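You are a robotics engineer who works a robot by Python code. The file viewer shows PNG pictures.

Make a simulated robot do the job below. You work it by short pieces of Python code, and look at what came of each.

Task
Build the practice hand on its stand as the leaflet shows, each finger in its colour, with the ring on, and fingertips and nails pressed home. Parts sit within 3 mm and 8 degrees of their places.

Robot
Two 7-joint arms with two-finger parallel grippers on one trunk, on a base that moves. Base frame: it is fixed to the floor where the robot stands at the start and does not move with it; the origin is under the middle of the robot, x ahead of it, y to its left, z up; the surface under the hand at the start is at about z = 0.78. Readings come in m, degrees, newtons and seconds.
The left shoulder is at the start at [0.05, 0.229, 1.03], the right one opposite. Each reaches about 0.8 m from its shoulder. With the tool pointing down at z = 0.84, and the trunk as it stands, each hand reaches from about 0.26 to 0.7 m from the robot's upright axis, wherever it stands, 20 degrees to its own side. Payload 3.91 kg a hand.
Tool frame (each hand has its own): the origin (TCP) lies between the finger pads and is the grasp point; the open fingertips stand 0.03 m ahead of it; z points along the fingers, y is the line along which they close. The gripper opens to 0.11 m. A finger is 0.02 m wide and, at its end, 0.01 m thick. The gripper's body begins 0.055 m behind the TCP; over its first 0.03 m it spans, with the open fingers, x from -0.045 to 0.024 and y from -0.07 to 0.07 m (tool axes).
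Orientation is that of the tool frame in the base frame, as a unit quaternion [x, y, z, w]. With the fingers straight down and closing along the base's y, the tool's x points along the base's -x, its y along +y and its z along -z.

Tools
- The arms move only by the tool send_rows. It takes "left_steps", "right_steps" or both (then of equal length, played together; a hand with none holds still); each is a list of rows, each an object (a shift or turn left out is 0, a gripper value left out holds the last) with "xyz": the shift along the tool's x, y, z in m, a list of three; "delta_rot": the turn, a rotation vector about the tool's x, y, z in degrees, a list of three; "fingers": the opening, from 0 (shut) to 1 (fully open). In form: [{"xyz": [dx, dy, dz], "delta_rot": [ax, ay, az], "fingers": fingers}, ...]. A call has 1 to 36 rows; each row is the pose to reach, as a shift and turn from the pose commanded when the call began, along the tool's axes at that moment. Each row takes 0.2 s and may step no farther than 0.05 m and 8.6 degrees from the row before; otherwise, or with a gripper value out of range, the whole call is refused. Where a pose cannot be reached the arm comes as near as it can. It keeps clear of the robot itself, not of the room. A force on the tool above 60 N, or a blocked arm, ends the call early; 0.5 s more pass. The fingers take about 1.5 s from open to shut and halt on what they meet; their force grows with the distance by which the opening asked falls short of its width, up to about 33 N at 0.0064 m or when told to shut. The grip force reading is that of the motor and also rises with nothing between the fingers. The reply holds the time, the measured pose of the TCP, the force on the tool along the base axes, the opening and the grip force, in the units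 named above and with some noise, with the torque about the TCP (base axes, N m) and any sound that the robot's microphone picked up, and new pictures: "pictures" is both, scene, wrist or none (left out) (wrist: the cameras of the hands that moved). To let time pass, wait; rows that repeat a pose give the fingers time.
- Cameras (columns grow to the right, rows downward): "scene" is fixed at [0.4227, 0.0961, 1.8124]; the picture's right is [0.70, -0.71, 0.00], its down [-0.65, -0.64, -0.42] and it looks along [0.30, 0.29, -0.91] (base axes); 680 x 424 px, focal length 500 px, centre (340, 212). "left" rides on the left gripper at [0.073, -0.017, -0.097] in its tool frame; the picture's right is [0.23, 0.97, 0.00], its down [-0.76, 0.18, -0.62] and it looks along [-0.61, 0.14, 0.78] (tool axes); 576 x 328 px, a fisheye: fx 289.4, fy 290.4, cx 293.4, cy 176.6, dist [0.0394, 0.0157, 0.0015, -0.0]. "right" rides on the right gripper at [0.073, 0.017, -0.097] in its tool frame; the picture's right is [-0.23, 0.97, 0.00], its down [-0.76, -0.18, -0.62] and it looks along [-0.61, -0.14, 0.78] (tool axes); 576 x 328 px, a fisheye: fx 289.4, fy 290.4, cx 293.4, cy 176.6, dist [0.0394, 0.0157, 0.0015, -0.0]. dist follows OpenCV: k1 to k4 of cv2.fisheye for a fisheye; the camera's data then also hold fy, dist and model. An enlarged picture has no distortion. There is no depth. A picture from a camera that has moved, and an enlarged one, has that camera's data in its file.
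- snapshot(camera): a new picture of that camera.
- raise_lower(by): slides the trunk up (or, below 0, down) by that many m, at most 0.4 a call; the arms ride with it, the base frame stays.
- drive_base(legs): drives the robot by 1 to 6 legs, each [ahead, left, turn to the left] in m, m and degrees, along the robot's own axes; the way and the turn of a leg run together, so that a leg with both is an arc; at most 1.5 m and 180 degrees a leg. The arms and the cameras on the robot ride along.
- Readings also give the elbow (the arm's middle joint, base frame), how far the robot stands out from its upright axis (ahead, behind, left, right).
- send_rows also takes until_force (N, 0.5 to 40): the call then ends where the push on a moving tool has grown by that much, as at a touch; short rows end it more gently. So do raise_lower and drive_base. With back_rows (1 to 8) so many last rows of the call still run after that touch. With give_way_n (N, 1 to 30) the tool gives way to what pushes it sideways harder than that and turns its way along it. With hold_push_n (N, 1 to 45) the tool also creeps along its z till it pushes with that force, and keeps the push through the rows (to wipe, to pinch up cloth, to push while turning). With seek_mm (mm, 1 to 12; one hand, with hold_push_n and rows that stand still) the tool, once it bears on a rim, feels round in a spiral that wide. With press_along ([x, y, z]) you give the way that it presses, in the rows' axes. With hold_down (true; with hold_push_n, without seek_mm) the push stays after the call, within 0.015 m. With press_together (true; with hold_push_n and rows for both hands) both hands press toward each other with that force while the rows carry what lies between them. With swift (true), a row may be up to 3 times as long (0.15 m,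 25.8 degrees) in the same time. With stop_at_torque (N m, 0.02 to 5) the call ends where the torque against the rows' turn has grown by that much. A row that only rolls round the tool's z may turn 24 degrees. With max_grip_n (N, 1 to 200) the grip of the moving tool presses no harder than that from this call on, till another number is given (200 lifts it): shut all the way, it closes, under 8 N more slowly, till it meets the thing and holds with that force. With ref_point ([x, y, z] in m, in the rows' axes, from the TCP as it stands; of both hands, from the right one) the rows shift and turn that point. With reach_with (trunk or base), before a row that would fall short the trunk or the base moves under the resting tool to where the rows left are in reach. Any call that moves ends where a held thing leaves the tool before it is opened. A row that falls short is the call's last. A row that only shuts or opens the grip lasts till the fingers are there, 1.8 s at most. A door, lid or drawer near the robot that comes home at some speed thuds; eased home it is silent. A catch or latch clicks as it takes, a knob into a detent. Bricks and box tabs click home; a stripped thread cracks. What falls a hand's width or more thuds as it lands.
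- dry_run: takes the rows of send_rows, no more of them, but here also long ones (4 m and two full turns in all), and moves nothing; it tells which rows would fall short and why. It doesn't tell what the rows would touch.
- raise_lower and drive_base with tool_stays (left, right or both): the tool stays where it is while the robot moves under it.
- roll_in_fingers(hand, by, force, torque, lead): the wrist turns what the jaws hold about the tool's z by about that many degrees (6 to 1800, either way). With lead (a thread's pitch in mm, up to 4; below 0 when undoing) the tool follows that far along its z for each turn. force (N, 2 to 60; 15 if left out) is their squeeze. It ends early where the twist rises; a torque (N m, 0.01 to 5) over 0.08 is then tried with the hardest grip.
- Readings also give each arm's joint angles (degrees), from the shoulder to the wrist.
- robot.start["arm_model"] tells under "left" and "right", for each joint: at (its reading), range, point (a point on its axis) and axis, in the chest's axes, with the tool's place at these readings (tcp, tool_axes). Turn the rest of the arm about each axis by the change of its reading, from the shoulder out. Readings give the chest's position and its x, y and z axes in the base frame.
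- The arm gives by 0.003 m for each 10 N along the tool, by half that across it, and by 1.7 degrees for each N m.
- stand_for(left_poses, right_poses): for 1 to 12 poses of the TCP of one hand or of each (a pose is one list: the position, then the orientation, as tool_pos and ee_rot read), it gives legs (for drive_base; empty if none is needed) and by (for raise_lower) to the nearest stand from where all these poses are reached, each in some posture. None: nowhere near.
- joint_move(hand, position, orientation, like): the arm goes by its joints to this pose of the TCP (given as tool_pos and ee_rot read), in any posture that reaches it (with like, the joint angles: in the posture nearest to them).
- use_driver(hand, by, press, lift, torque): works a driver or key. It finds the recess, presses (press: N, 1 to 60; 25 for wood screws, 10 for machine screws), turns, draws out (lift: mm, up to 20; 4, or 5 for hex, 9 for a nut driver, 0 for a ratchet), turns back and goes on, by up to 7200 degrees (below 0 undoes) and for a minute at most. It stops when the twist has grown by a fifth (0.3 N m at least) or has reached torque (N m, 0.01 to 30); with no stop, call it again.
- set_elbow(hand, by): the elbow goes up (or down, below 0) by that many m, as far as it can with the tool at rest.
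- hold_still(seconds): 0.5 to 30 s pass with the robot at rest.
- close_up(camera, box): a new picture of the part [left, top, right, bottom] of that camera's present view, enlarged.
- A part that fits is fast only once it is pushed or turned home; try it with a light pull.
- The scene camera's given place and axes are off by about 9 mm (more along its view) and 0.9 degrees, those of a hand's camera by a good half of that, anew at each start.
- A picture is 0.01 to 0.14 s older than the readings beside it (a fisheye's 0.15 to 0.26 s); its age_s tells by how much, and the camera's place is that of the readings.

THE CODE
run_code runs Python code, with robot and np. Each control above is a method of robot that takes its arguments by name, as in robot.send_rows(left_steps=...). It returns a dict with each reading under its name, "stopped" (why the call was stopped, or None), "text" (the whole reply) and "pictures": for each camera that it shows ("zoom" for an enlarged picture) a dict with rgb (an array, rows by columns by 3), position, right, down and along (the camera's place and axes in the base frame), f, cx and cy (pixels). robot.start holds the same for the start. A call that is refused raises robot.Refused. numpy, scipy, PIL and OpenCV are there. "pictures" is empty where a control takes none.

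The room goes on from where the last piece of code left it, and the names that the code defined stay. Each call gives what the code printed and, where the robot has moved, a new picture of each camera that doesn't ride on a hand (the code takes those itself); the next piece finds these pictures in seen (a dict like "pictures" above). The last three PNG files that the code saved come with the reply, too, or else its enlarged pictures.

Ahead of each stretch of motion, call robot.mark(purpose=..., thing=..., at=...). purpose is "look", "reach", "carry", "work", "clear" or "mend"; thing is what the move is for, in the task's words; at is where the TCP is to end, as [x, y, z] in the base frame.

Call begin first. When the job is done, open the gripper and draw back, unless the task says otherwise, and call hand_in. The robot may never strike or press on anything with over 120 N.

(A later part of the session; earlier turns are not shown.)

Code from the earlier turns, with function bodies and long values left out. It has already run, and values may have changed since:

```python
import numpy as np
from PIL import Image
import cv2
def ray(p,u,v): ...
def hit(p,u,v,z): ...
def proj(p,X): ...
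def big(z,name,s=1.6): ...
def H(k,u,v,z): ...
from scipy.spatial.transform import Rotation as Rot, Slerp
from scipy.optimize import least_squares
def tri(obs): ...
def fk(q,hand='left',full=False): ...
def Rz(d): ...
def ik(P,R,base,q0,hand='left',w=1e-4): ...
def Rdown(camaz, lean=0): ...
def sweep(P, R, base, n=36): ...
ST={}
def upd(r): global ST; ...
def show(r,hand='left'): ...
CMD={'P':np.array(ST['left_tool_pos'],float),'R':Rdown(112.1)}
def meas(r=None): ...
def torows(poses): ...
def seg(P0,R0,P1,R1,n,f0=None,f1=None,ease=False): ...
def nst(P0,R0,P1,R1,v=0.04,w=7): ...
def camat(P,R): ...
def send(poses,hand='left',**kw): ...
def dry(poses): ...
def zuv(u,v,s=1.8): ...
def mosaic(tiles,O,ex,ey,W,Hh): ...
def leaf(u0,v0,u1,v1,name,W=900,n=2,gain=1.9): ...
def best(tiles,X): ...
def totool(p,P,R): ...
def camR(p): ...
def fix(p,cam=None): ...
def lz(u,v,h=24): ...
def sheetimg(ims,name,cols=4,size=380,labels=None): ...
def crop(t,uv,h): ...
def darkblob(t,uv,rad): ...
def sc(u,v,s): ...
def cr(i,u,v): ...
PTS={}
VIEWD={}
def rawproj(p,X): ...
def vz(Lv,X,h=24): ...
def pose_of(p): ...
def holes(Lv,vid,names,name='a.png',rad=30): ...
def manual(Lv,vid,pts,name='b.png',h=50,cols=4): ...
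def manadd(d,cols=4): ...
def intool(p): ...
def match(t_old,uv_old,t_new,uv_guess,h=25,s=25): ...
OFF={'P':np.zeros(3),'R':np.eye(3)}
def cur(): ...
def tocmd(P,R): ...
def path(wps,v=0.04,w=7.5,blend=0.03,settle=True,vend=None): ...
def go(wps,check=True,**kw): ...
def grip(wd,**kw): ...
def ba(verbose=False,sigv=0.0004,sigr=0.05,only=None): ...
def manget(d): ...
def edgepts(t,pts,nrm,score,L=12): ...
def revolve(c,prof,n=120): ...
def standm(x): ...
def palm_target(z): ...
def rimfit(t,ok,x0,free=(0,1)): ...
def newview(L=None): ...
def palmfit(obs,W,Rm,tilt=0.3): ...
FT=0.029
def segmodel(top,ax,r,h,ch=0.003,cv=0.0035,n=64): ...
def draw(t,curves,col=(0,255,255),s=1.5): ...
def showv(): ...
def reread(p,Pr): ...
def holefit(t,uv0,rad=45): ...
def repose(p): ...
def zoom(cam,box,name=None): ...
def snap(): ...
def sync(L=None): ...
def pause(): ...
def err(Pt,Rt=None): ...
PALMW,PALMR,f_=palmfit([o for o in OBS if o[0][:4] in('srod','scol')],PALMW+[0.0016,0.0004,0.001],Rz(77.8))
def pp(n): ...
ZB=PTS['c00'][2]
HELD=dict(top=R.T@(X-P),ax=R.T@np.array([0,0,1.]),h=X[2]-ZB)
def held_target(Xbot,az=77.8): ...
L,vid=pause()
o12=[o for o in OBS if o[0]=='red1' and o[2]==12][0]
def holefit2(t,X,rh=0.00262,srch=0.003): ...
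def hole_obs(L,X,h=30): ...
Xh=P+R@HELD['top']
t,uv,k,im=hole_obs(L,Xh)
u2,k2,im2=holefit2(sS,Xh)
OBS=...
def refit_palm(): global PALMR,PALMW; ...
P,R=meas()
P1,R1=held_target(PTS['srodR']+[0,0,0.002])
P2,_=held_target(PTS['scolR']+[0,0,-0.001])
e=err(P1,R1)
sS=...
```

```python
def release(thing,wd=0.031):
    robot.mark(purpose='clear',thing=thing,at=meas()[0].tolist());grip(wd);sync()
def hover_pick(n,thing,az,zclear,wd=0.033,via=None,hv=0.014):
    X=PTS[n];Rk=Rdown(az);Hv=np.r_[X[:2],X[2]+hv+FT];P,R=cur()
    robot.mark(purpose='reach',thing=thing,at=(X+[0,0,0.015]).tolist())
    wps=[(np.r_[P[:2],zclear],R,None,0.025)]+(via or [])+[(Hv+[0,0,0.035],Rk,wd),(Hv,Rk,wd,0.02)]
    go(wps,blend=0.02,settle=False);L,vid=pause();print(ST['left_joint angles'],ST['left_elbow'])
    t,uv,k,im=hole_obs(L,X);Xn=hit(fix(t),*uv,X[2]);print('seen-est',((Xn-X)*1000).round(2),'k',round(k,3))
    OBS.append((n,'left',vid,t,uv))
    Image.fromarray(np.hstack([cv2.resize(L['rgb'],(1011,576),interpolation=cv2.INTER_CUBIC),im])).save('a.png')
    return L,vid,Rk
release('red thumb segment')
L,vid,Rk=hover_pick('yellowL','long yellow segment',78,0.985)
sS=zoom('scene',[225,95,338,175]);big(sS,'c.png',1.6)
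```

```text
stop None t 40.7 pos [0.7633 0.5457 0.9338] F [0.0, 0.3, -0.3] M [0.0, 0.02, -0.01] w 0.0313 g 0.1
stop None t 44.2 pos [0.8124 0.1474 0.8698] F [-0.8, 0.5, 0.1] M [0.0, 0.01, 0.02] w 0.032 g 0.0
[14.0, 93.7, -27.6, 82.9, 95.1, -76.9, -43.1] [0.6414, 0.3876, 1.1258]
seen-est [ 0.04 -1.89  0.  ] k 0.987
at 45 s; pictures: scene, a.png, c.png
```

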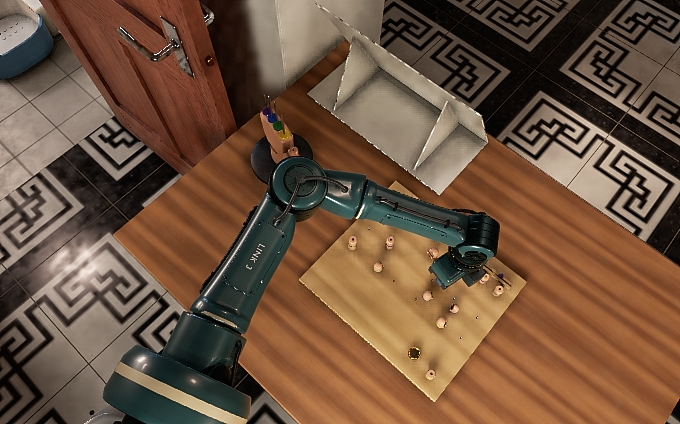

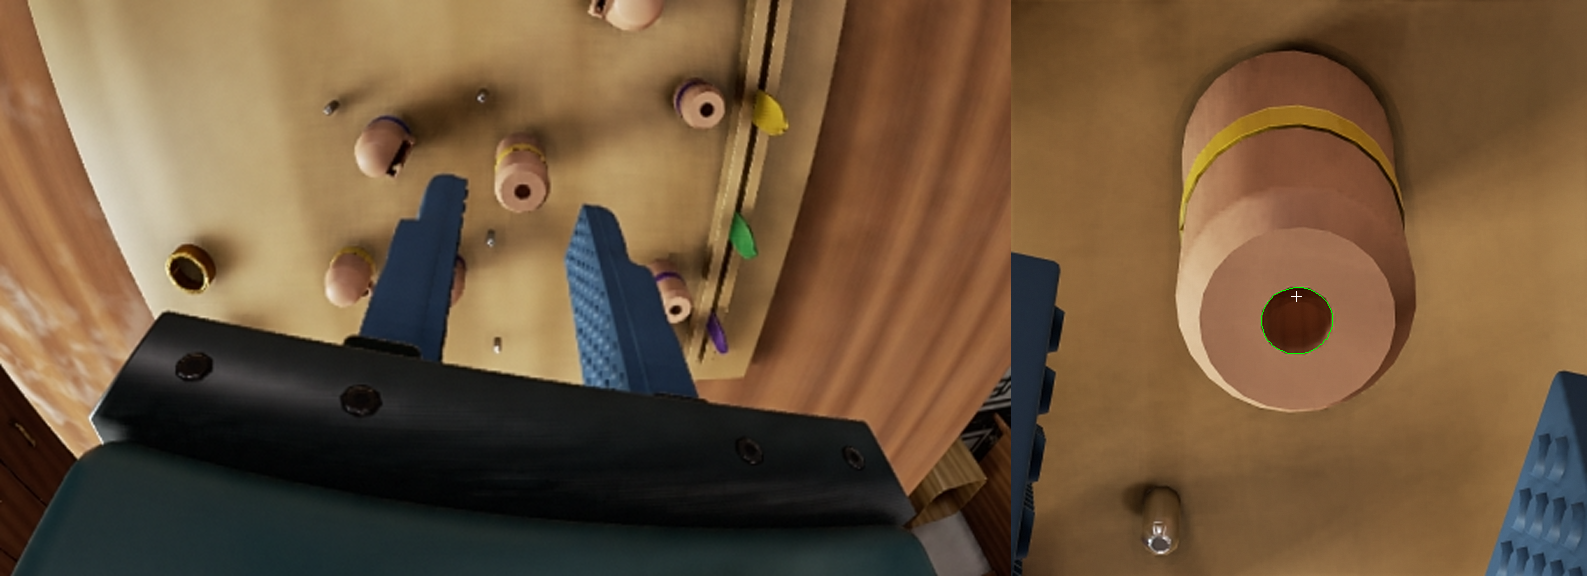

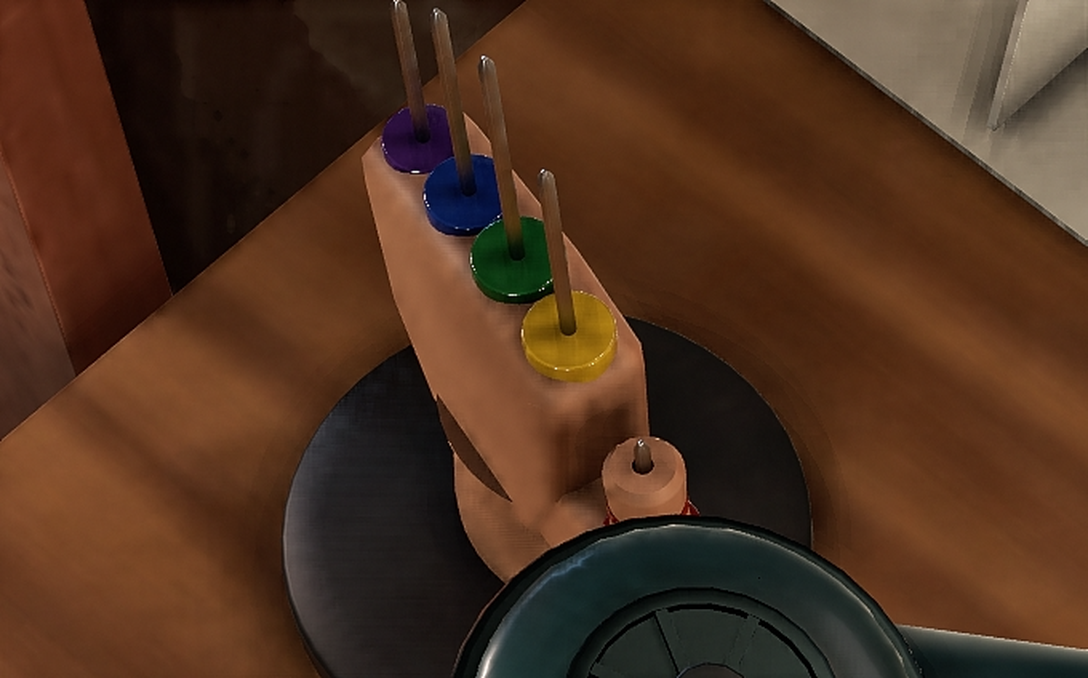

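```python
def addhole(L,vid,n,X=None,srch=0.004):
    X=PTS[n] if X is None else X;t=vz(L,X,26);uv,k,im=holefit2(t,X,srch=srch);OBS.append((n,'left',vid,t,uv));print(n,'k',round(k,3),((hit(fix(t),*uv,X[2])-X)*1000).round(1));return im
def scenept(n,z):
    o=[o for o in OBS if o[0]==n and o[1]=='scene'][0];return hit(fix(o[3]),*o[4],z)
ims=[addhole(L,vid,'purpleS'),addhole(L,vid,'purpleL',scenept('purpleL',0.816))]
Image.fromarray(np.hstack(ims)).save('b.png')
ba(sigv=0.0005,sigr=0.08,only=['yellowL','purpleL','purpleS','c00'])
def vfix(t,vid):
    return t
def pick_seg(n,Rk,depth=0.014,h=None):
    o=[o for o in OBS if o[0]==n and o[1]=='left'][-1];X=hit(fix(o[3]),*o[4],PTS[n][2])
    Pk=np.r_[X[:2],X[2]-depth+FT];sync()
    go([(Pk+[0,0,min(depth,0.012)],Rk,0.031,0.012),(Pk,Rk,0.029,0.012)],blend=0.004,settle=False);e=err(Pk,Rk)
    if abs((Rk.T@e)[1])>1.3 or abs((Rk.T@e)[0])>2.5:
        sync();go([(Pk-[0,0,0.0005],Rk,None,0.004)],settle=False);e=err(Pk,Rk)
    grip(0.0);sync();P,R=meas();L=snap()
    t,uv,k,im=hole_obs(L,X);Xg=hit(fix(t),*uv,X[2]);print('moved at grip',(R.T@(Xg-X)*1000).round(2),'k',round(k,3))
    HELD.update(top=R.T@(Xg-P),ax=R.T@np.array([0,0,1.]),h=h or X[2]-ZB);HELD['ax'][1]=0;print({k_:np.round(v*1000,1) for k_,v in HELD.items()})
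    return im
def carry_seg(k,thing,seat,zsafe=None,az=77.8,gap=0.024,via=None):
    P,R=cur();Ph,Rh=held_target(pp('rod'+k)+[0,0,gap],az)
    robot.mark(purpose='carry',thing=thing,at=held_target(np.r_[pp('col'+k)[:2],seat],az)[0].tolist())
    ztop=max(Ph[2]+0.018,zsafe or 0);e_=np.r_[(P-Ph)[:2]/np.linalg.norm((P-Ph)[:2]),0]
    wps=[(P+[0,0,0.04],R,None,0.02)]+(via or [])+[(np.r_[Ph[:2],ztop-0.008]+e_*0.10,Rh,None),(np.r_[Ph[:2],ztop],Rh,None,0.03),(Ph,Rh,None,0.015)]
    go(wps,blend=0.03,settle=False);L,vid=pause();err(Ph,Rh);print(ST['left_joint angles'],ST['left_elbow'])
    P,R=meas();Xh=P+R@HELD['top'];t,uv,kk,im=hole_obs(L,Xh);print('held now',(R.T@(hit(fix(t),*uv,Xh[2])-P)*1000).round(2),'k',round(kk,3))
    Image.fromarray(np.hstack([cv2.resize(L['rgb'],(1011,576),interpolation=cv2.INTER_CUBIC),im])).save('a.png')
    HELD['top_new']=R.T@(hit(fix(t),*uv,Xh[2])-P)
    return L,vid
ZB=PTS['c00'][2];refit_palm()
im=pick_seg('yellowL',Rk)
L,vid=carry_seg('Y','long yellow segment',pp('colY')[2])
manual(L,vid,{'s'+n:pp(n) for n in ['rodY','rodG','rodB','colY']},'c.png',h=100,cols=4)
```

```text
purpleS k 0.992 [ 0.2 -1.8  0. ]
purpleL k 0.992 [ 0.4 -3.   0. ]
left [-2.15  6.2  -0.62] [0.03 0.33 0.26] sd [0.3  0.53 0.59] [0.09 0.07 0.09] scene [  1.6 -12.1  15.2] [-0.03  0.83 -0.54] fing [0.0283 0.0098]
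rms mm 0.102 worst [('scolG', 0, [0.6, 0.12]), ('rk2', 1, [-0.51, -0.24]), ('colB', 0, [-0.02, -0.4]), ('rk1', 1, [0.33, 0.17])]
{9: [-0.26, -0.27, -0.14, 0.04, -0.05, -0.03], 11: [0.02, 1.33, -1.39, 0.0, -0.01, 0.02], 12: [0.32, -0.05, 0.16, -0.02, 0.05, 0.01], 13: [0.31, 0.05, 0.03, -0.01, -0.01, 0.02], 14: [0.0, -0.73, -0.25, 0.06, 0.0, -0.01]}
c00 [0.6062 0.3719 0.7888] [0.4 0.6 0.9]
purpleL [0.8768 0.097  0.8177] [0.5 0.6 0.9]
purpleS [0.8764 0.1746 0.8061] [0.5 0.5 0.8]
yellowL [0.8138 0.1495 0.8249] [0.4 0.5 0.9]
palm [0.7794 0.6135 0.798 ] [-0.1529  0.0259 77.8168] 3.2112055000673396
stop None t 46.0 pos [0.8137 0.1512 0.8379] F [-0.2, -0.1, 0.7] M [-0.01, -0.01, -0.01] w 0.0285 g 0.0
err mm [-0.15  2.69 -1.96] in tool [ 2.6  -0.71  1.97] [ 0.16 -0.02 -0.18]
stop None t 46.9 pos [0.8136 0.1486 0.84  ] F [-0.3, -0.2, 1.0] M [0.01, 0.01, -0.03] w 0.0285 g 0.1
err mm [-0.25  0.09  0.14] in tool [ 0.04 -0.26 -0.14] [-0.06  0.25  0.23]
stop None t 47.4 pos [0.8136 0.1487 0.84  ] F [1.3, 0.4, 0.3] M [0.0, 0.02, 0.02] w 0.0164 g 32.5
moved at grip [ 0.95 -0.28 -0.  ] k 0.947
{'top': array([ 0.8,  0. , 15.1]), 'ax': array([   -1.6,     0. , -1000. ]), 'h': np.float64(36.1)}
stop None t 51.3 pos [0.7746 0.5779 1.0771] F [0.4, 0.3, 0.6] M [-0.03, 0.01, 0.03] w 0.0165 g 32.6
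err mm [ 3.84  0.35 -0.02] in tool [1.16 3.68 0.01] [-0.09  0.23 -0.14]
[51.4, 141.2, -79.4, 64.0, 123.1, -90.1, -108.8] [0.4809, 0.5308, 1.259]
held now [ 0.75  0.11 15.14] k 0.985
at 52 s; pictures: scene, b.png, a.png, c.png
```

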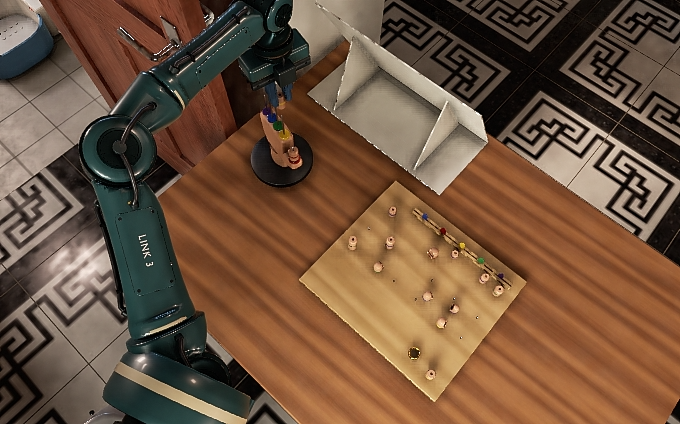

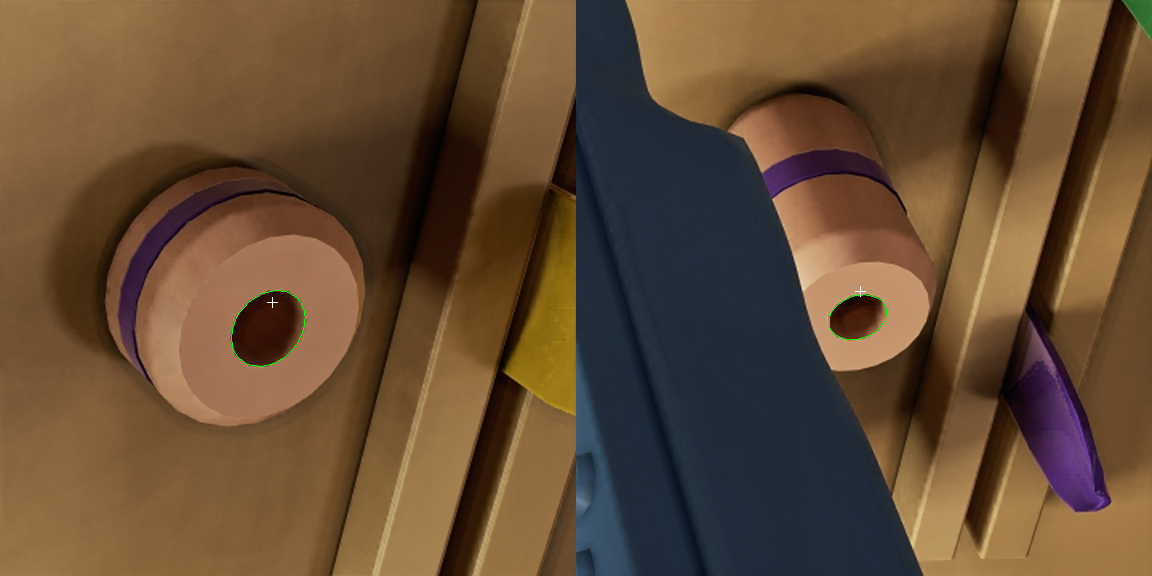

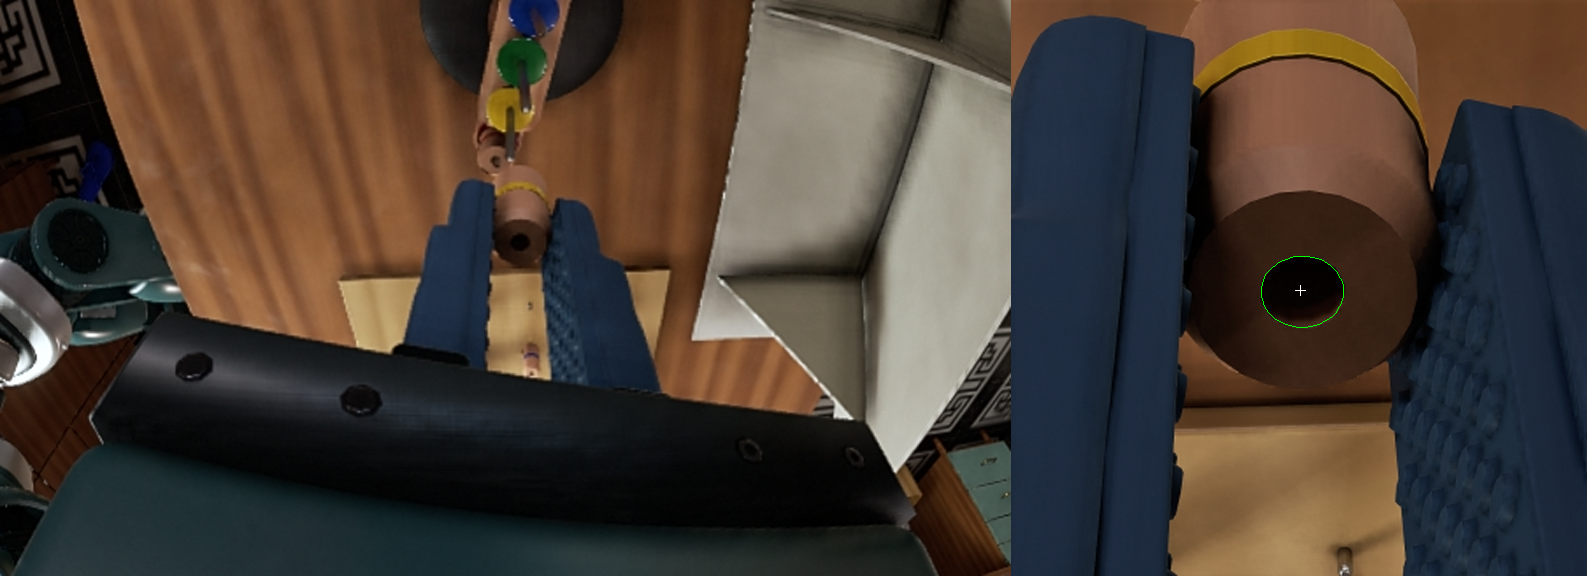

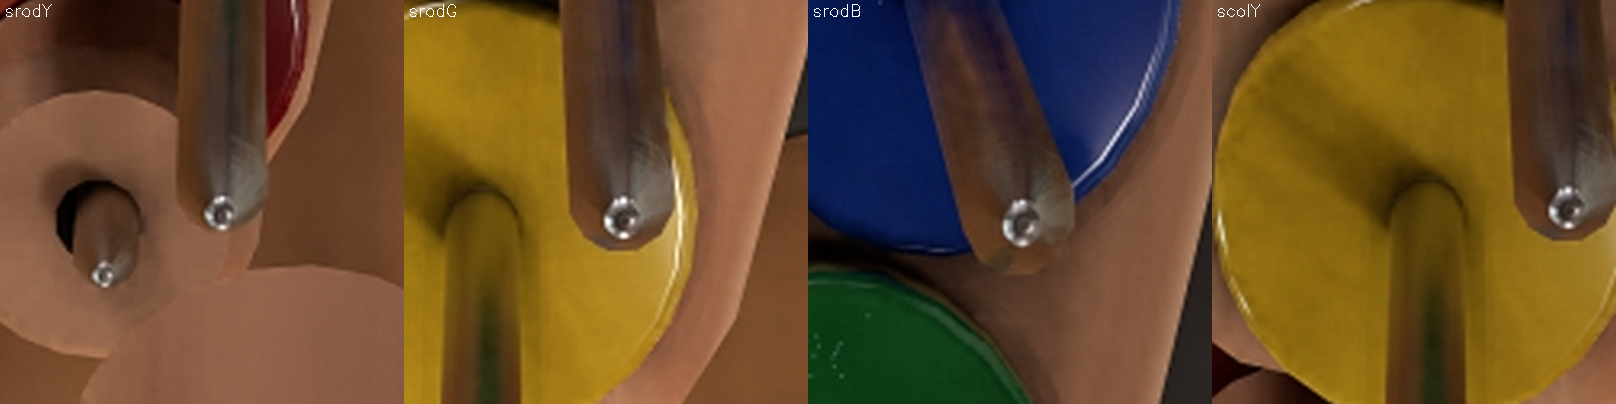

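```python
manadd(dict(srodY=(220,213),srodG=(621,218),srodB=(1021,222),scolY=(1428,213)))
PTS['srodB']=pp('rodB')
ba(sigv=0.0005,sigr=0.08,only=['srodY','scolY','srodG','srodB'])
def inview(X,vid,L):
    f=fix(L);Rg=camR(f);d=VIEWD.get(vid,np.zeros(6))
    return f['position']+Rg@Rot.from_rotvec(d[3:]).inv().apply(Rg.T@(X-f['position'])-d[:3])
LOG=[]
def note_off(tag): LOG.append((tag,meas()[0],meas()[0]-CMD['P']));print(tag,'off',(LOG[-1][2]*1000).round(2))
def slide_on(tip,seat,az=77.8,pre=None,over=0.0015):
    HELD['top']=HELD.pop('top_new',HELD['top']);note_off('hover')
    if pre is not None: OFF['P']=OFF['P']-np.array(pre)
    P1,R1=held_target(tip+[0,0,0.003],az);P2,_=held_target(np.r_[tip[:2],seat-over],az)
    go([(P1+[0,0,0.011],R1,None,0.01),(P1,R1,None,0.005)],blend=0.003,settle=False);e=err(P1,R1);note_off('tip');sync()
    if np.hypot(e[0],e[1])>1.3:
        go([(P1-[0,0,0.001],R1,None,0.004)],settle=False);e=err(P1,R1);sync()
    r=go([(P1-[0,0,0.005],R1,None,0.003),(P2,R1,None,0.005)],until_force=5,settle=False,blend=0.001);e=err(held_target(np.r_[tip[:2],seat],az)[0],R1);note_off('seat')
    L=snap();sS=zoom('scene',[220,85,333,165])
    Image.fromarray(np.hstack([cv2.resize(L['rgb'],(893,509),interpolation=cv2.INTER_CUBIC),cv2.resize(sS['rgb'],(816,509),interpolation=cv2.INTER_CUBIC)])).save('c.png')
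    return r,e
tip=inview(PTS['srodY'],vid,L);print(tip)
r,e=slide_on(tip,PTS['scolY'][2]-0.0005,pre=[0.0015,0,0.0007])
```

```text
left [-2.07  6.23 -0.65] [0.04 0.31 0.26] sd [0.29 0.52 0.58] [0.09 0.06 0.08] scene [  1.6 -12.1  15.3] [-0.02  0.83 -0.53] fing [0.0283 0.0098]
rms mm 0.104 worst [('scolG', 0, [0.57, 0.1]), ('rk2', 1, [-0.52, -0.24]), ('colB', 0, [-0.01, -0.4]), ('scolB', 0, [0.38, -0.05])]
{11: [0.09, 1.36, -1.42, 0.0, -0.01, 0.02], 12: [0.38, -0.03, 0.13, -0.02, 0.05, 0.01], 13: [0.41, 0.15, 0.2, -0.01, 0.0, 0.02], 14: [0.02, -0.69, -0.25, 0.05, 0.0, -0.01], 15: [-0.35, -0.25, -0.17, 0.02, -0.05, -0.01]}
scolY [0.7713 0.5783 0.938 ] [0.4 0.5 0.7]
srodB [0.7814 0.6252 1.0075] [0.4 0.5 0.9]
srodG [0.7764 0.6018 1.0168] [0.4 0.5 0.8]
srodY [0.7713 0.5783 1.002 ] [0.4 0.5 0.7]
[0.7719 0.5779 1.0021]
hover off [ 1.72 -0.53  0.13]
stop None t 53.0 pos [0.7708 0.5767 1.0583] F [0.0, 1.1, 0.6] M [0.0, 0.03, 0.01] w 0.0165 g 33.6
err mm [-0.68 -0.58  2.  ] in tool [-0.7  -0.54 -2.  ] [ 0.2  -0.12  0.43]
tip off [-0.45 -1.11  1.43]
stop None t 56.6 pos [0.7707 0.5774 0.9886] F [-0.2, 0.8, 3.0] M [0.02, 0.04, -0.01] w 0.0165 g 33.0
err mm [-0.78  0.12 -0.16] in tool [-0.05 -0.78  0.16] [ 0.22  0.04 -0.14]
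seat off [-1.23 -0.99  2.77]
at 57 s; pictures: scene, c.png
```

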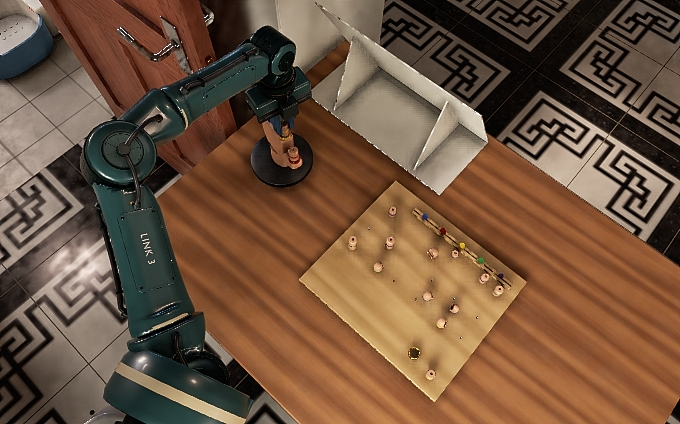

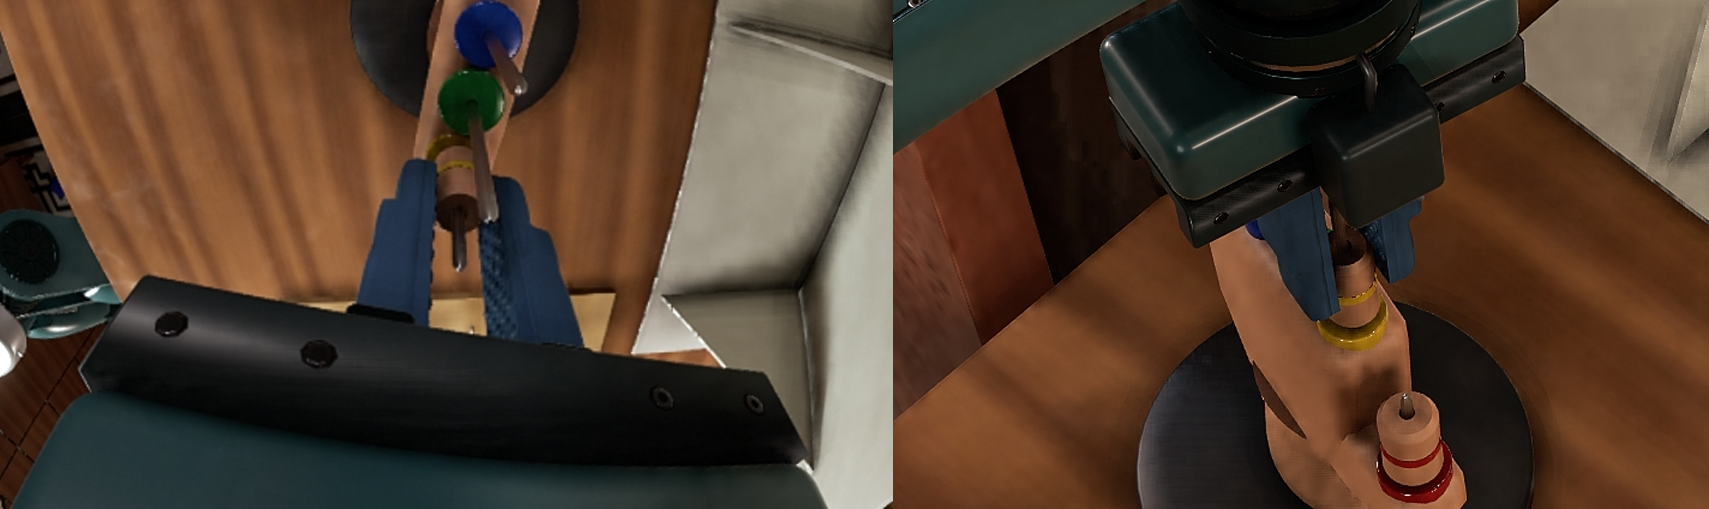

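```python
OFFS={'P':np.array([-0.0008,-0.001,0.0014])}
def steady(wt=0.0):
    sync();OFF['P']=wt*OFF['P']+(1-wt)*OFFS['P']
def hover_pick(n,thing,az,zclear,wd=0.033,via=None,hv=0.014):
    X=PTS[n];Rk=Rdown(az);Hv=np.r_[X[:2],X[2]+hv+FT];steady();P,R=cur()
    robot.mark(purpose='reach',thing=thing,at=(X+[0,0,0.015]).tolist())
    wps=[(np.r_[P[:2],zclear],R,None,0.03)]+(via or [])+[(Hv+[0,0,0.04],Rk,wd),(Hv,Rk,wd,0.013)]
    go(wps,blend=0.02,settle=False);L,vid=pause();note_off('pickhover');print(ST['left_joint angles'],ST['left_elbow'])
    t,uv,k,im=hole_obs(L,X);Xn=hit(fix(t),*uv,X[2]);print('seen-est',((Xn-X)*1000).round(2),'k',round(k,3))
    OBS.append((n,'left',vid,t,uv))
    Image.fromarray(np.hstack([cv2.resize(L['rgb'],(1011,576),interpolation=cv2.INTER_CUBIC),im])).save('a.png')
    return L,vid,Rk
release('long yellow segment',0.029)
L,vid,Rk=hover_pick('greenL','long green segment',78,1.055)
```

```text
stop None t 57.4 pos [0.7721 0.5784 0.9855] F [0.1, 0.2, -0.6] M [0.02, 0.0, -0.01] w 0.0293 g 0.0
stop None t 60.4 pos [0.7362 0.3447 0.872 ] F [0.9, -0.9, -0.1] M [0.03, -0.02, -0.02] w 0.0322 g 0.1
pickhover off [-1.4   0.15 -0.62]
[43.2, 128.2, -83.7, 107.7, 110.4, -52.3, -60.0] [0.5438, 0.4942, 1.2371]
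seen-est [0.18 0.33 0.  ] k 1.002
at 61 s; pictures: scene, a.png
```

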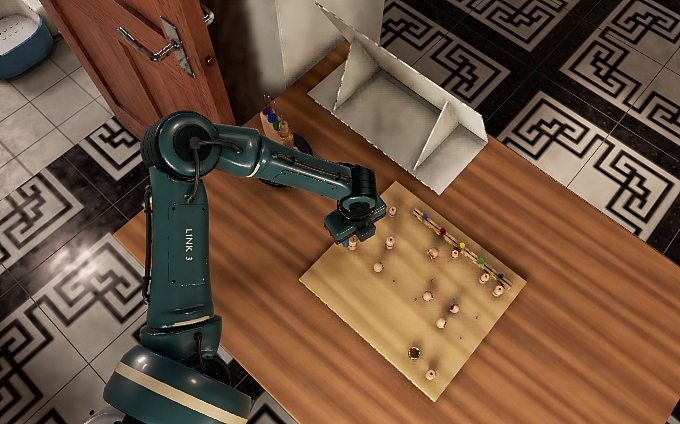

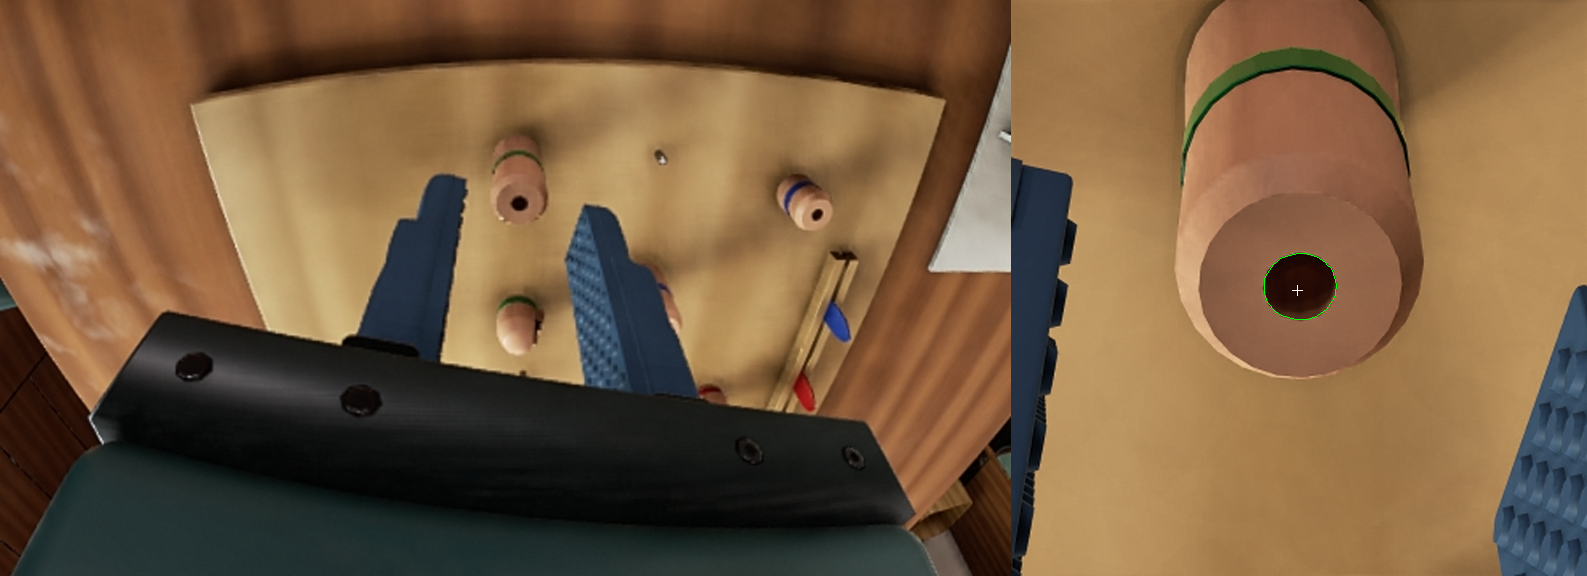

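```python
OFFS['P']=np.array([-0.0005,-0.0003,0.0])
o=[o for o in OBS if o[0]=='srodG' and o[2]==15][0];TPL=(o[3],o[4],np.linalg.norm(PTS['srodG']-o[3]['position'])/o[3]['f'])
def rodtip(t,X,srch=0.003):
    ft=fix(t);uv0=proj(ft,X);mpp=np.linalg.norm(X-t['position'])/t['f'];s=TPL[2]/mpp
    w=lambda im:im.min(2).astype(np.float32)
    h=int(0.0011/mpp);M=np.array([[1/s,0,TPL[1][0]-h/s],[0,1/s,TPL[1][1]-h/s]])
    tp=cv2.warpAffine(w(TPL[0]['rgb']),M,(2*h+1,2*h+1),flags=cv2.INTER_LINEAR|cv2.WARP_INVERSE_MAP)
    S_=int(srch/mpp);c0=np.round(uv0);sr=w(crop(t,c0,h+S_))
    m=cv2.matchTemplate(cv2.GaussianBlur(sr,(0,0),1),cv2.GaussianBlur(tp,(0,0),1),cv2.TM_CCOEFF_NORMED);j,i=np.unravel_index(m.argmax(),m.shape)
    uv=c0+[i-S_,j-S_];v=t['rgb'].copy();cv2.circle(v,tuple(int(k) for k in uv),h+4,(0,255,0),1)
    return uv,m.max(),crop({'rgb':v},c0,80)
def see_rods(L,vid,ks,name='b.png'):
    ims=[];lab=[]
    for k in ks:
        n='srod'+k;X=PTS.get(n,pp('rod'+k));t=vz(L,X);uv,q,im=rodtip(t,X);d=(hit(fix(t),*uv,X[2])-X)*1000
        print(n,'q',round(q,2),d.round(2));ims.append(im);lab.append(n)
        if q>0.6: OBS.append((n,'left',vid,t,uv));PTS.setdefault(n,X)
    sheetimg(ims,name,4,320,lab)
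def pick_seg(n,Rk,depth=0.014,h=None):
    o=[o for o in OBS if o[0]==n and o[1]=='left'][-1];X=hit(fix(o[3]),*o[4],PTS[n][2])
    Pk=np.r_[X[:2],X[2]-depth+FT];steady(0.5)
    go([(Pk+[0,0,min(depth,0.012)],Rk,0.030,0.012),(Pk,Rk,0.028,0.010)],blend=0.004,settle=False);e=err(Pk,Rk);note_off('pick')
    if abs((Rk.T@e)[1])>1.5 or abs((Rk.T@e)[0])>3:
        sync();go([(Pk-[0,0,0.0005],Rk,None,0.004)],settle=False);e=err(Pk,Rk)
    grip(0.0);sync();P,R=meas();L=snap()
    t,uv,k,im=hole_obs(L,X);Xg=hit(fix(t),*uv,X[2]);print('moved at grip',(R.T@(Xg-X)*1000).round(2),'k',round(k,3))
    HELD.update(top=R.T@(Xg-P),ax=R.T@np.array([0,0,1.]),h=h or X[2]-ZB);HELD['ax'][1]=0;print({k_:np.round(v*1000,1) for k_,v in HELD.items()})
    return im
def carry_seg(k,thing,seat,zsafe=None,az=77.8,gap=0.024,via=None):
    steady();P,R=cur();Ph,Rh=held_target(pp('rod'+k)+[0,0,gap],az)
    robot.mark(purpose='carry',thing=thing,at=held_target(np.r_[pp('col'+k)[:2],seat],az)[0].tolist())
    ztop=max(Ph[2]+0.02,zsafe or 0);e_=np.r_[(P-Ph)[:2]/np.linalg.norm((P-Ph)[:2]),0]
    wps=[(P+[0,0,0.04],R,None,0.025)]+(via or [])+[(np.r_[Ph[:2],ztop-0.004]+e_*0.12,Rh,None),(np.r_[Ph[:2],ztop],Rh,None,0.03),(Ph,Rh,None,0.010)]
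    go(wps,blend=0.03,settle=False);L,vid=pause();err(Ph,Rh);print(ST['left_joint angles'],ST['left_elbow'])
    P,R=meas();Xh=P+R@HELD['top'];t,uv,kk,im=hole_obs(L,Xh);print('held now',(R.T@(hit(fix(t),*uv,Xh[2])-P)*1000).round(2),'k',round(kk,3))
    Image.fromarray(np.hstack([cv2.resize(L['rgb'],(1011,576),interpolation=cv2.INTER_CUBIC),im])).save('a.png')
    HELD['top_new']=R.T@(hit(fix(t),*uv,Xh[2])-P)
    return L,vid
im=pick_seg('greenL',Rk,0.017)
L,vid=carry_seg('G','long green segment',pp('colG')[2])
see_rods(L,vid,'GBP')
```

```text
stop None t 62.1 pos [0.7385 0.344  0.8436] F [0.2, -0.2, -0.3] M [-0.03, -0.04, -0.02] w 0.0286 g 0.0
err mm [ 1.02 -0.18  0.38] in tool [ 0.04  1.04 -0.39] [ 0.25  0.06 -0.09]
pick off [ 0.07 -0.25  0.08]
stop None t 62.6 pos [0.7383 0.3439 0.8435] F [-0.5, -0.1, 0.0] M [-0.04, 0.02, 0.0] w 0.0165 g 33.1
moved at grip [-0.26  1.26 -0.  ] k 1.0
{'top': array([-0.2,  0.4, 12.3]), 'ax': array([    4.1,     0. , -1000. ]), 'h': np.float64(42.4)}
stop None t 66.0 pos [0.7781 0.6012 1.0955] F [-0.1, 0.3, -0.1] M [0.02, 0.02, 0.0] w 0.0161 g 32.6
err mm [ 2.32 -1.26 -0.14] in tool [-0.74  2.53  0.14] [0.06 0.09 0.02]
[57.4, 138.0, -72.3, 55.5, 112.4, -98.8, -111.2] [0.485, 0.535, 1.2356]
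held now [ 0.09  0.25 12.28] k 0.971
srodG q 0.9 [0.48 0.26 0.  ]
srodB q 0.9 [0.34 0.08 0.  ]
srodP q 0.76 [ 0.22 -0.58  0.  ]
at 67 s; pictures: scene, a.png, b.png
```

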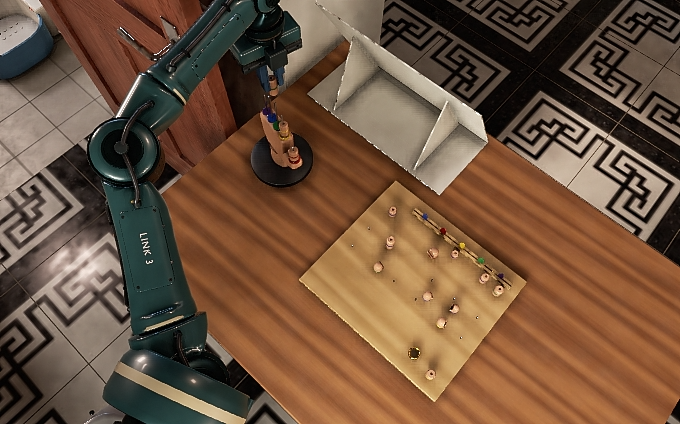

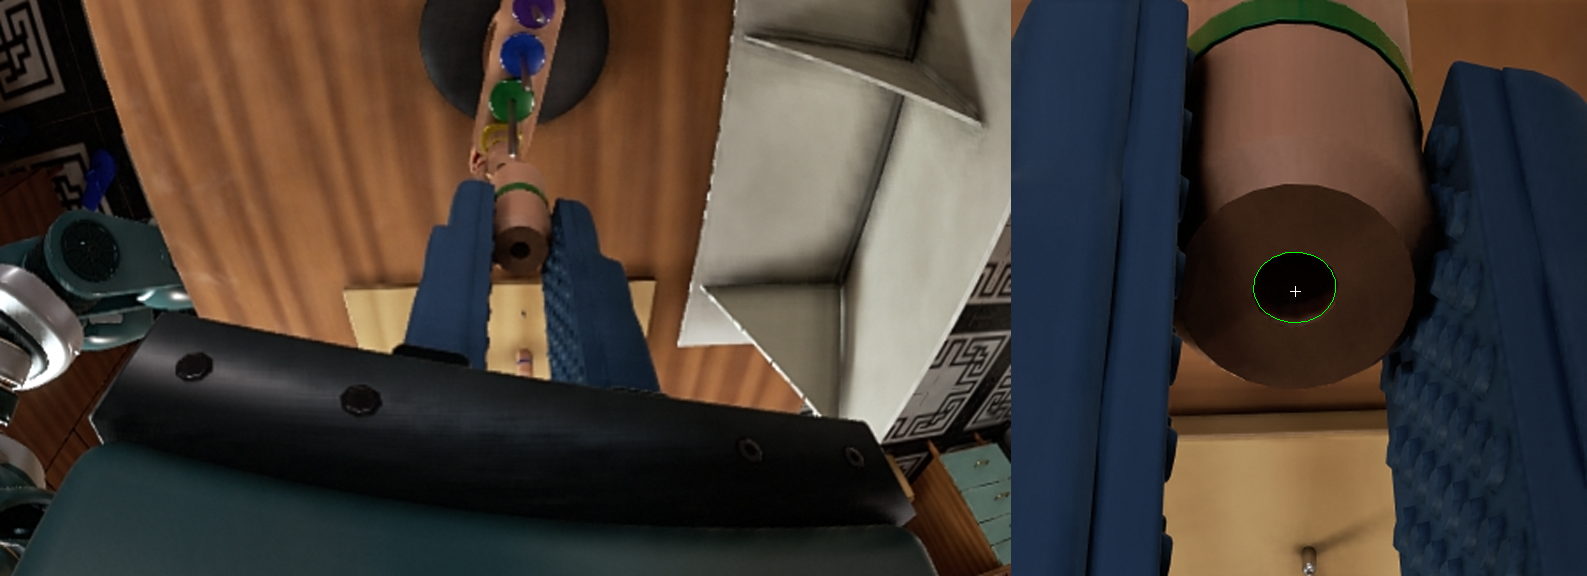

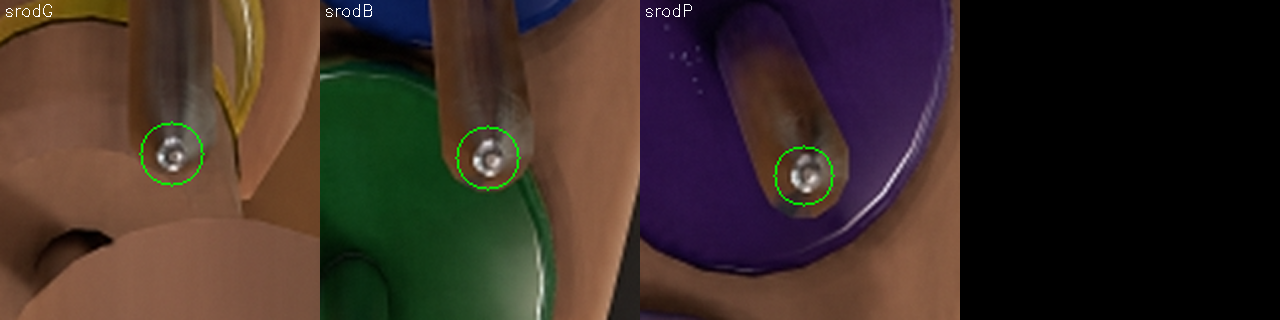

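```python
def slide_on(tip,seat,az=77.8,over=0.0008,wt=0.3,force=5):
    HELD['top']=HELD.pop('top_new',HELD['top']);note_off('hover');steady(wt)
    P1,R1=held_target(tip+[0,0,0.003],az);P2,_=held_target(np.r_[tip[:2],seat-over],az)
    go([(P1+[0,0,0.011],R1,None,0.01),(P1,R1,None,0.005)],blend=0.003,settle=False);e=err(P1,R1);note_off('tip');steady(0.8)
    if np.hypot(e[0],e[1])>1.5:
        go([(P1-[0,0,0.001],R1,None,0.004)],settle=False);e=err(P1,R1);steady(0.8)
    r=go([(P1-[0,0,0.005],R1,None,0.003),(P2,R1,None,0.005)],until_force=force,settle=False,blend=0.001);e=err(held_target(np.r_[tip[:2],seat],az)[0],R1);note_off('seat')
    L=snap();sS=zoom('scene',[220,85,333,165])
    Image.fromarray(np.hstack([cv2.resize(L['rgb'],(893,509),interpolation=cv2.INTER_CUBIC),cv2.resize(sS['rgb'],(816,509),interpolation=cv2.INTER_CUBIC)])).save('c.png')
    return r,e
ba(sigv=0.0005,sigr=0.08,only=['srodG','scolG','srodB','scolB','srodP'])
tip=inview(PTS['srodG'],vid,L);print(tip)
r,e=slide_on(tip,PTS['scolG'][2]-0.0005)
```

```text
left [-2.06  6.17 -0.6 ] [0.04 0.3  0.27] sd [0.29 0.51 0.56] [0.09 0.06 0.08] scene [  1.6 -12.3  15.3] [-0.03  0.83 -0.52] fing [0.0284 0.0098]
rms mm 0.103 worst [('scolG', 0, [0.59, 0.1]), ('rk2', 1, [-0.51, -0.24]), ('colB', 0, [-0.01, -0.41]), ('scolB', 0, [0.41, -0.05])]
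{13: [0.51, 0.11, 0.13, -0.01, -0.0, 0.02], 14: [0.04, -0.72, -0.26, 0.06, 0.01, -0.01], 15: [-0.26, -0.32, -0.1, 0.03, -0.05, -0.01], 16: [-0.08, 0.1, 0.02, -0.01, -0.01, -0.0], 17: [-0.22, 0.09, -0.01, -0.01, -0.02, 0.01]}
scolB [0.7815 0.6253 0.9377] [0.4 0.5 0.8]
scolG [0.7764 0.602  0.9396] [0.4 0.4 0.7]
srodB [0.7815 0.6252 1.0076] [0.4 0.4 0.8]
srodG [0.7765 0.6018 1.0167] [0.4 0.4 0.7]
srodP [0.7864 0.6484 0.9855] [0.4 0.4 0.9]
[0.7768 0.6019 1.0166]
hover off [ 1.82 -1.56 -0.14]
stop None t 67.8 pos [0.7776 0.6013 1.075 ] F [-1.0, -0.3, 0.3] M [0.0, 0.01, 0.0] w 0.0161 g 32.6
err mm [ 1.21 -0.61  0.66] in tool [-0.34  1.32 -0.66] [0.06 0.09 0.02]
tip off [ 1.41 -1.28  0.62]
stop None t 71.8 pos [0.7753 0.6013 0.9937] F [1.3, -0.1, 2.1] M [0.02, -0.02, 0.04] w 0.0161 g 33.3
err mm [-1.09 -0.61 -0.16] in tool [-0.82 -0.93  0.15] [-0.38 -0.27  0.02]
seat off [-0.06 -1.7   1.14]
at 72 s; pictures: scene, c.png
```

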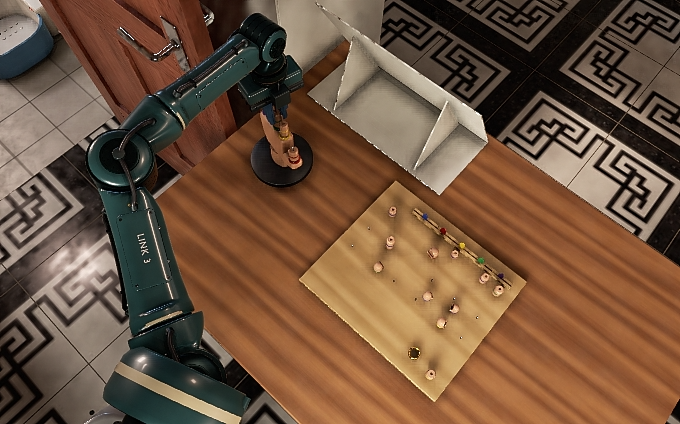

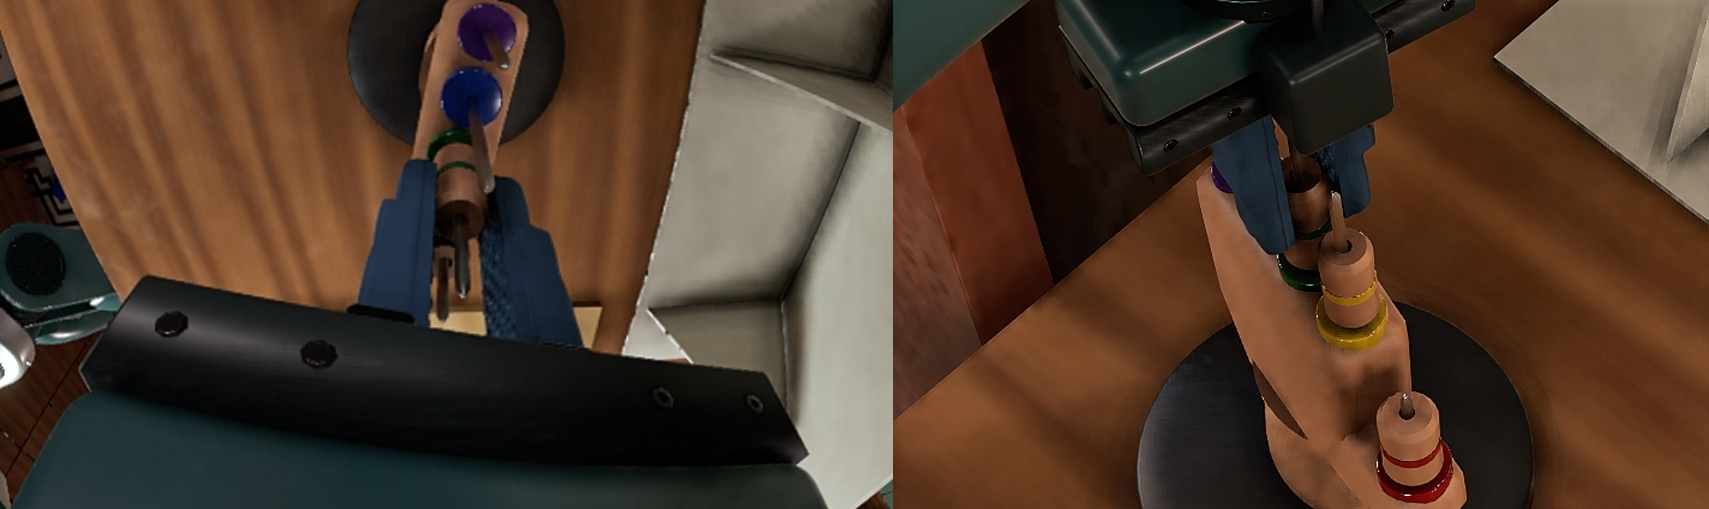

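```python
release('long green segment',0.029)
L,vid,Rk=hover_pick('blueL','long blue segment',78,1.075)
import shutil;shutil.copy('a.png','c.png')
o=OBS[-1];dd=hit(fix(o[3]),*o[4],PTS['blueL'][2])-PTS['blueL']
if np.linalg.norm(dd)<0.002:
    im=pick_seg('blueL',Rk,0.016)
    L,vid=carry_seg('B','long blue segment',pp('colB')[2],zsafe=1.10)
    see_rods(L,vid,'BP')
```

```text
stop None t 72.4 pos [0.7753 0.6019 0.9935] F [0.4, -0.5, -0.3] M [0.0, 0.01, 0.0] w 0.029 g 0.1
stop None t 76.1 pos [0.7942 0.2886 0.8709] F [-0.2, 0.6, -0.5] M [0.02, -0.01, 0.01] w 0.0322 g 0.1
pickhover off [-1.26 -0.04  0.71]
[53.6, 113.9, -79.7, 93.3, 103.8, -66.3, -56.3] [0.5893, 0.4733, 1.1735]
seen-est [-0.64 -1.3   0.  ] k 1.002
stop None t 77.7 pos [0.7938 0.2859 0.8394] F [-0.6, -0.9, 0.4] M [-0.03, -0.01, -0.04] w 0.0279 g 0.1
err mm [-0.62 -1.14 -0.69] in tool [-1.24 -0.37  0.7 ] [ 0.03  0.32 -0.02]
pick off [-1.5  -1.31 -0.34]
stop None t 78.2 pos [0.7938 0.286  0.8395] F [-0.4, -1.2, 0.9] M [-0.01, 0.02, 0.02] w 0.016 g 33.3
moved at grip [ 0.54 -0.22  0.  ] k 1.0
{'top': array([ 1.7,  0.2, 12.4]), 'ax': array([   -0.6,     0. , -1000. ]), 'h': np.float64(38.3)}
stop None t 81.8 pos [0.7804 0.6241 1.0826] F [0.4, 0.0, 0.4] M [0.0, -0.05, 0.0] w 0.016 g 33.3
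err mm [-0.42  0.29  0.15] in tool [ 0.19 -0.47 -0.15] [ 0.23 -0.04 -0.14]
[60.1, 135.4, -73.5, 49.4, 109.4, -99.2, -115.7] [0.4986, 0.5376, 1.2147]
held now [ 1.8   0.19 12.4 ] k 0.976
srodB q 0.93 [-1.62  0.32  0.  ]
srodP q 0.81 [-1.53  0.76  0.  ]
at 82 s; pictures: scene, c.png, a.png, b.png
```

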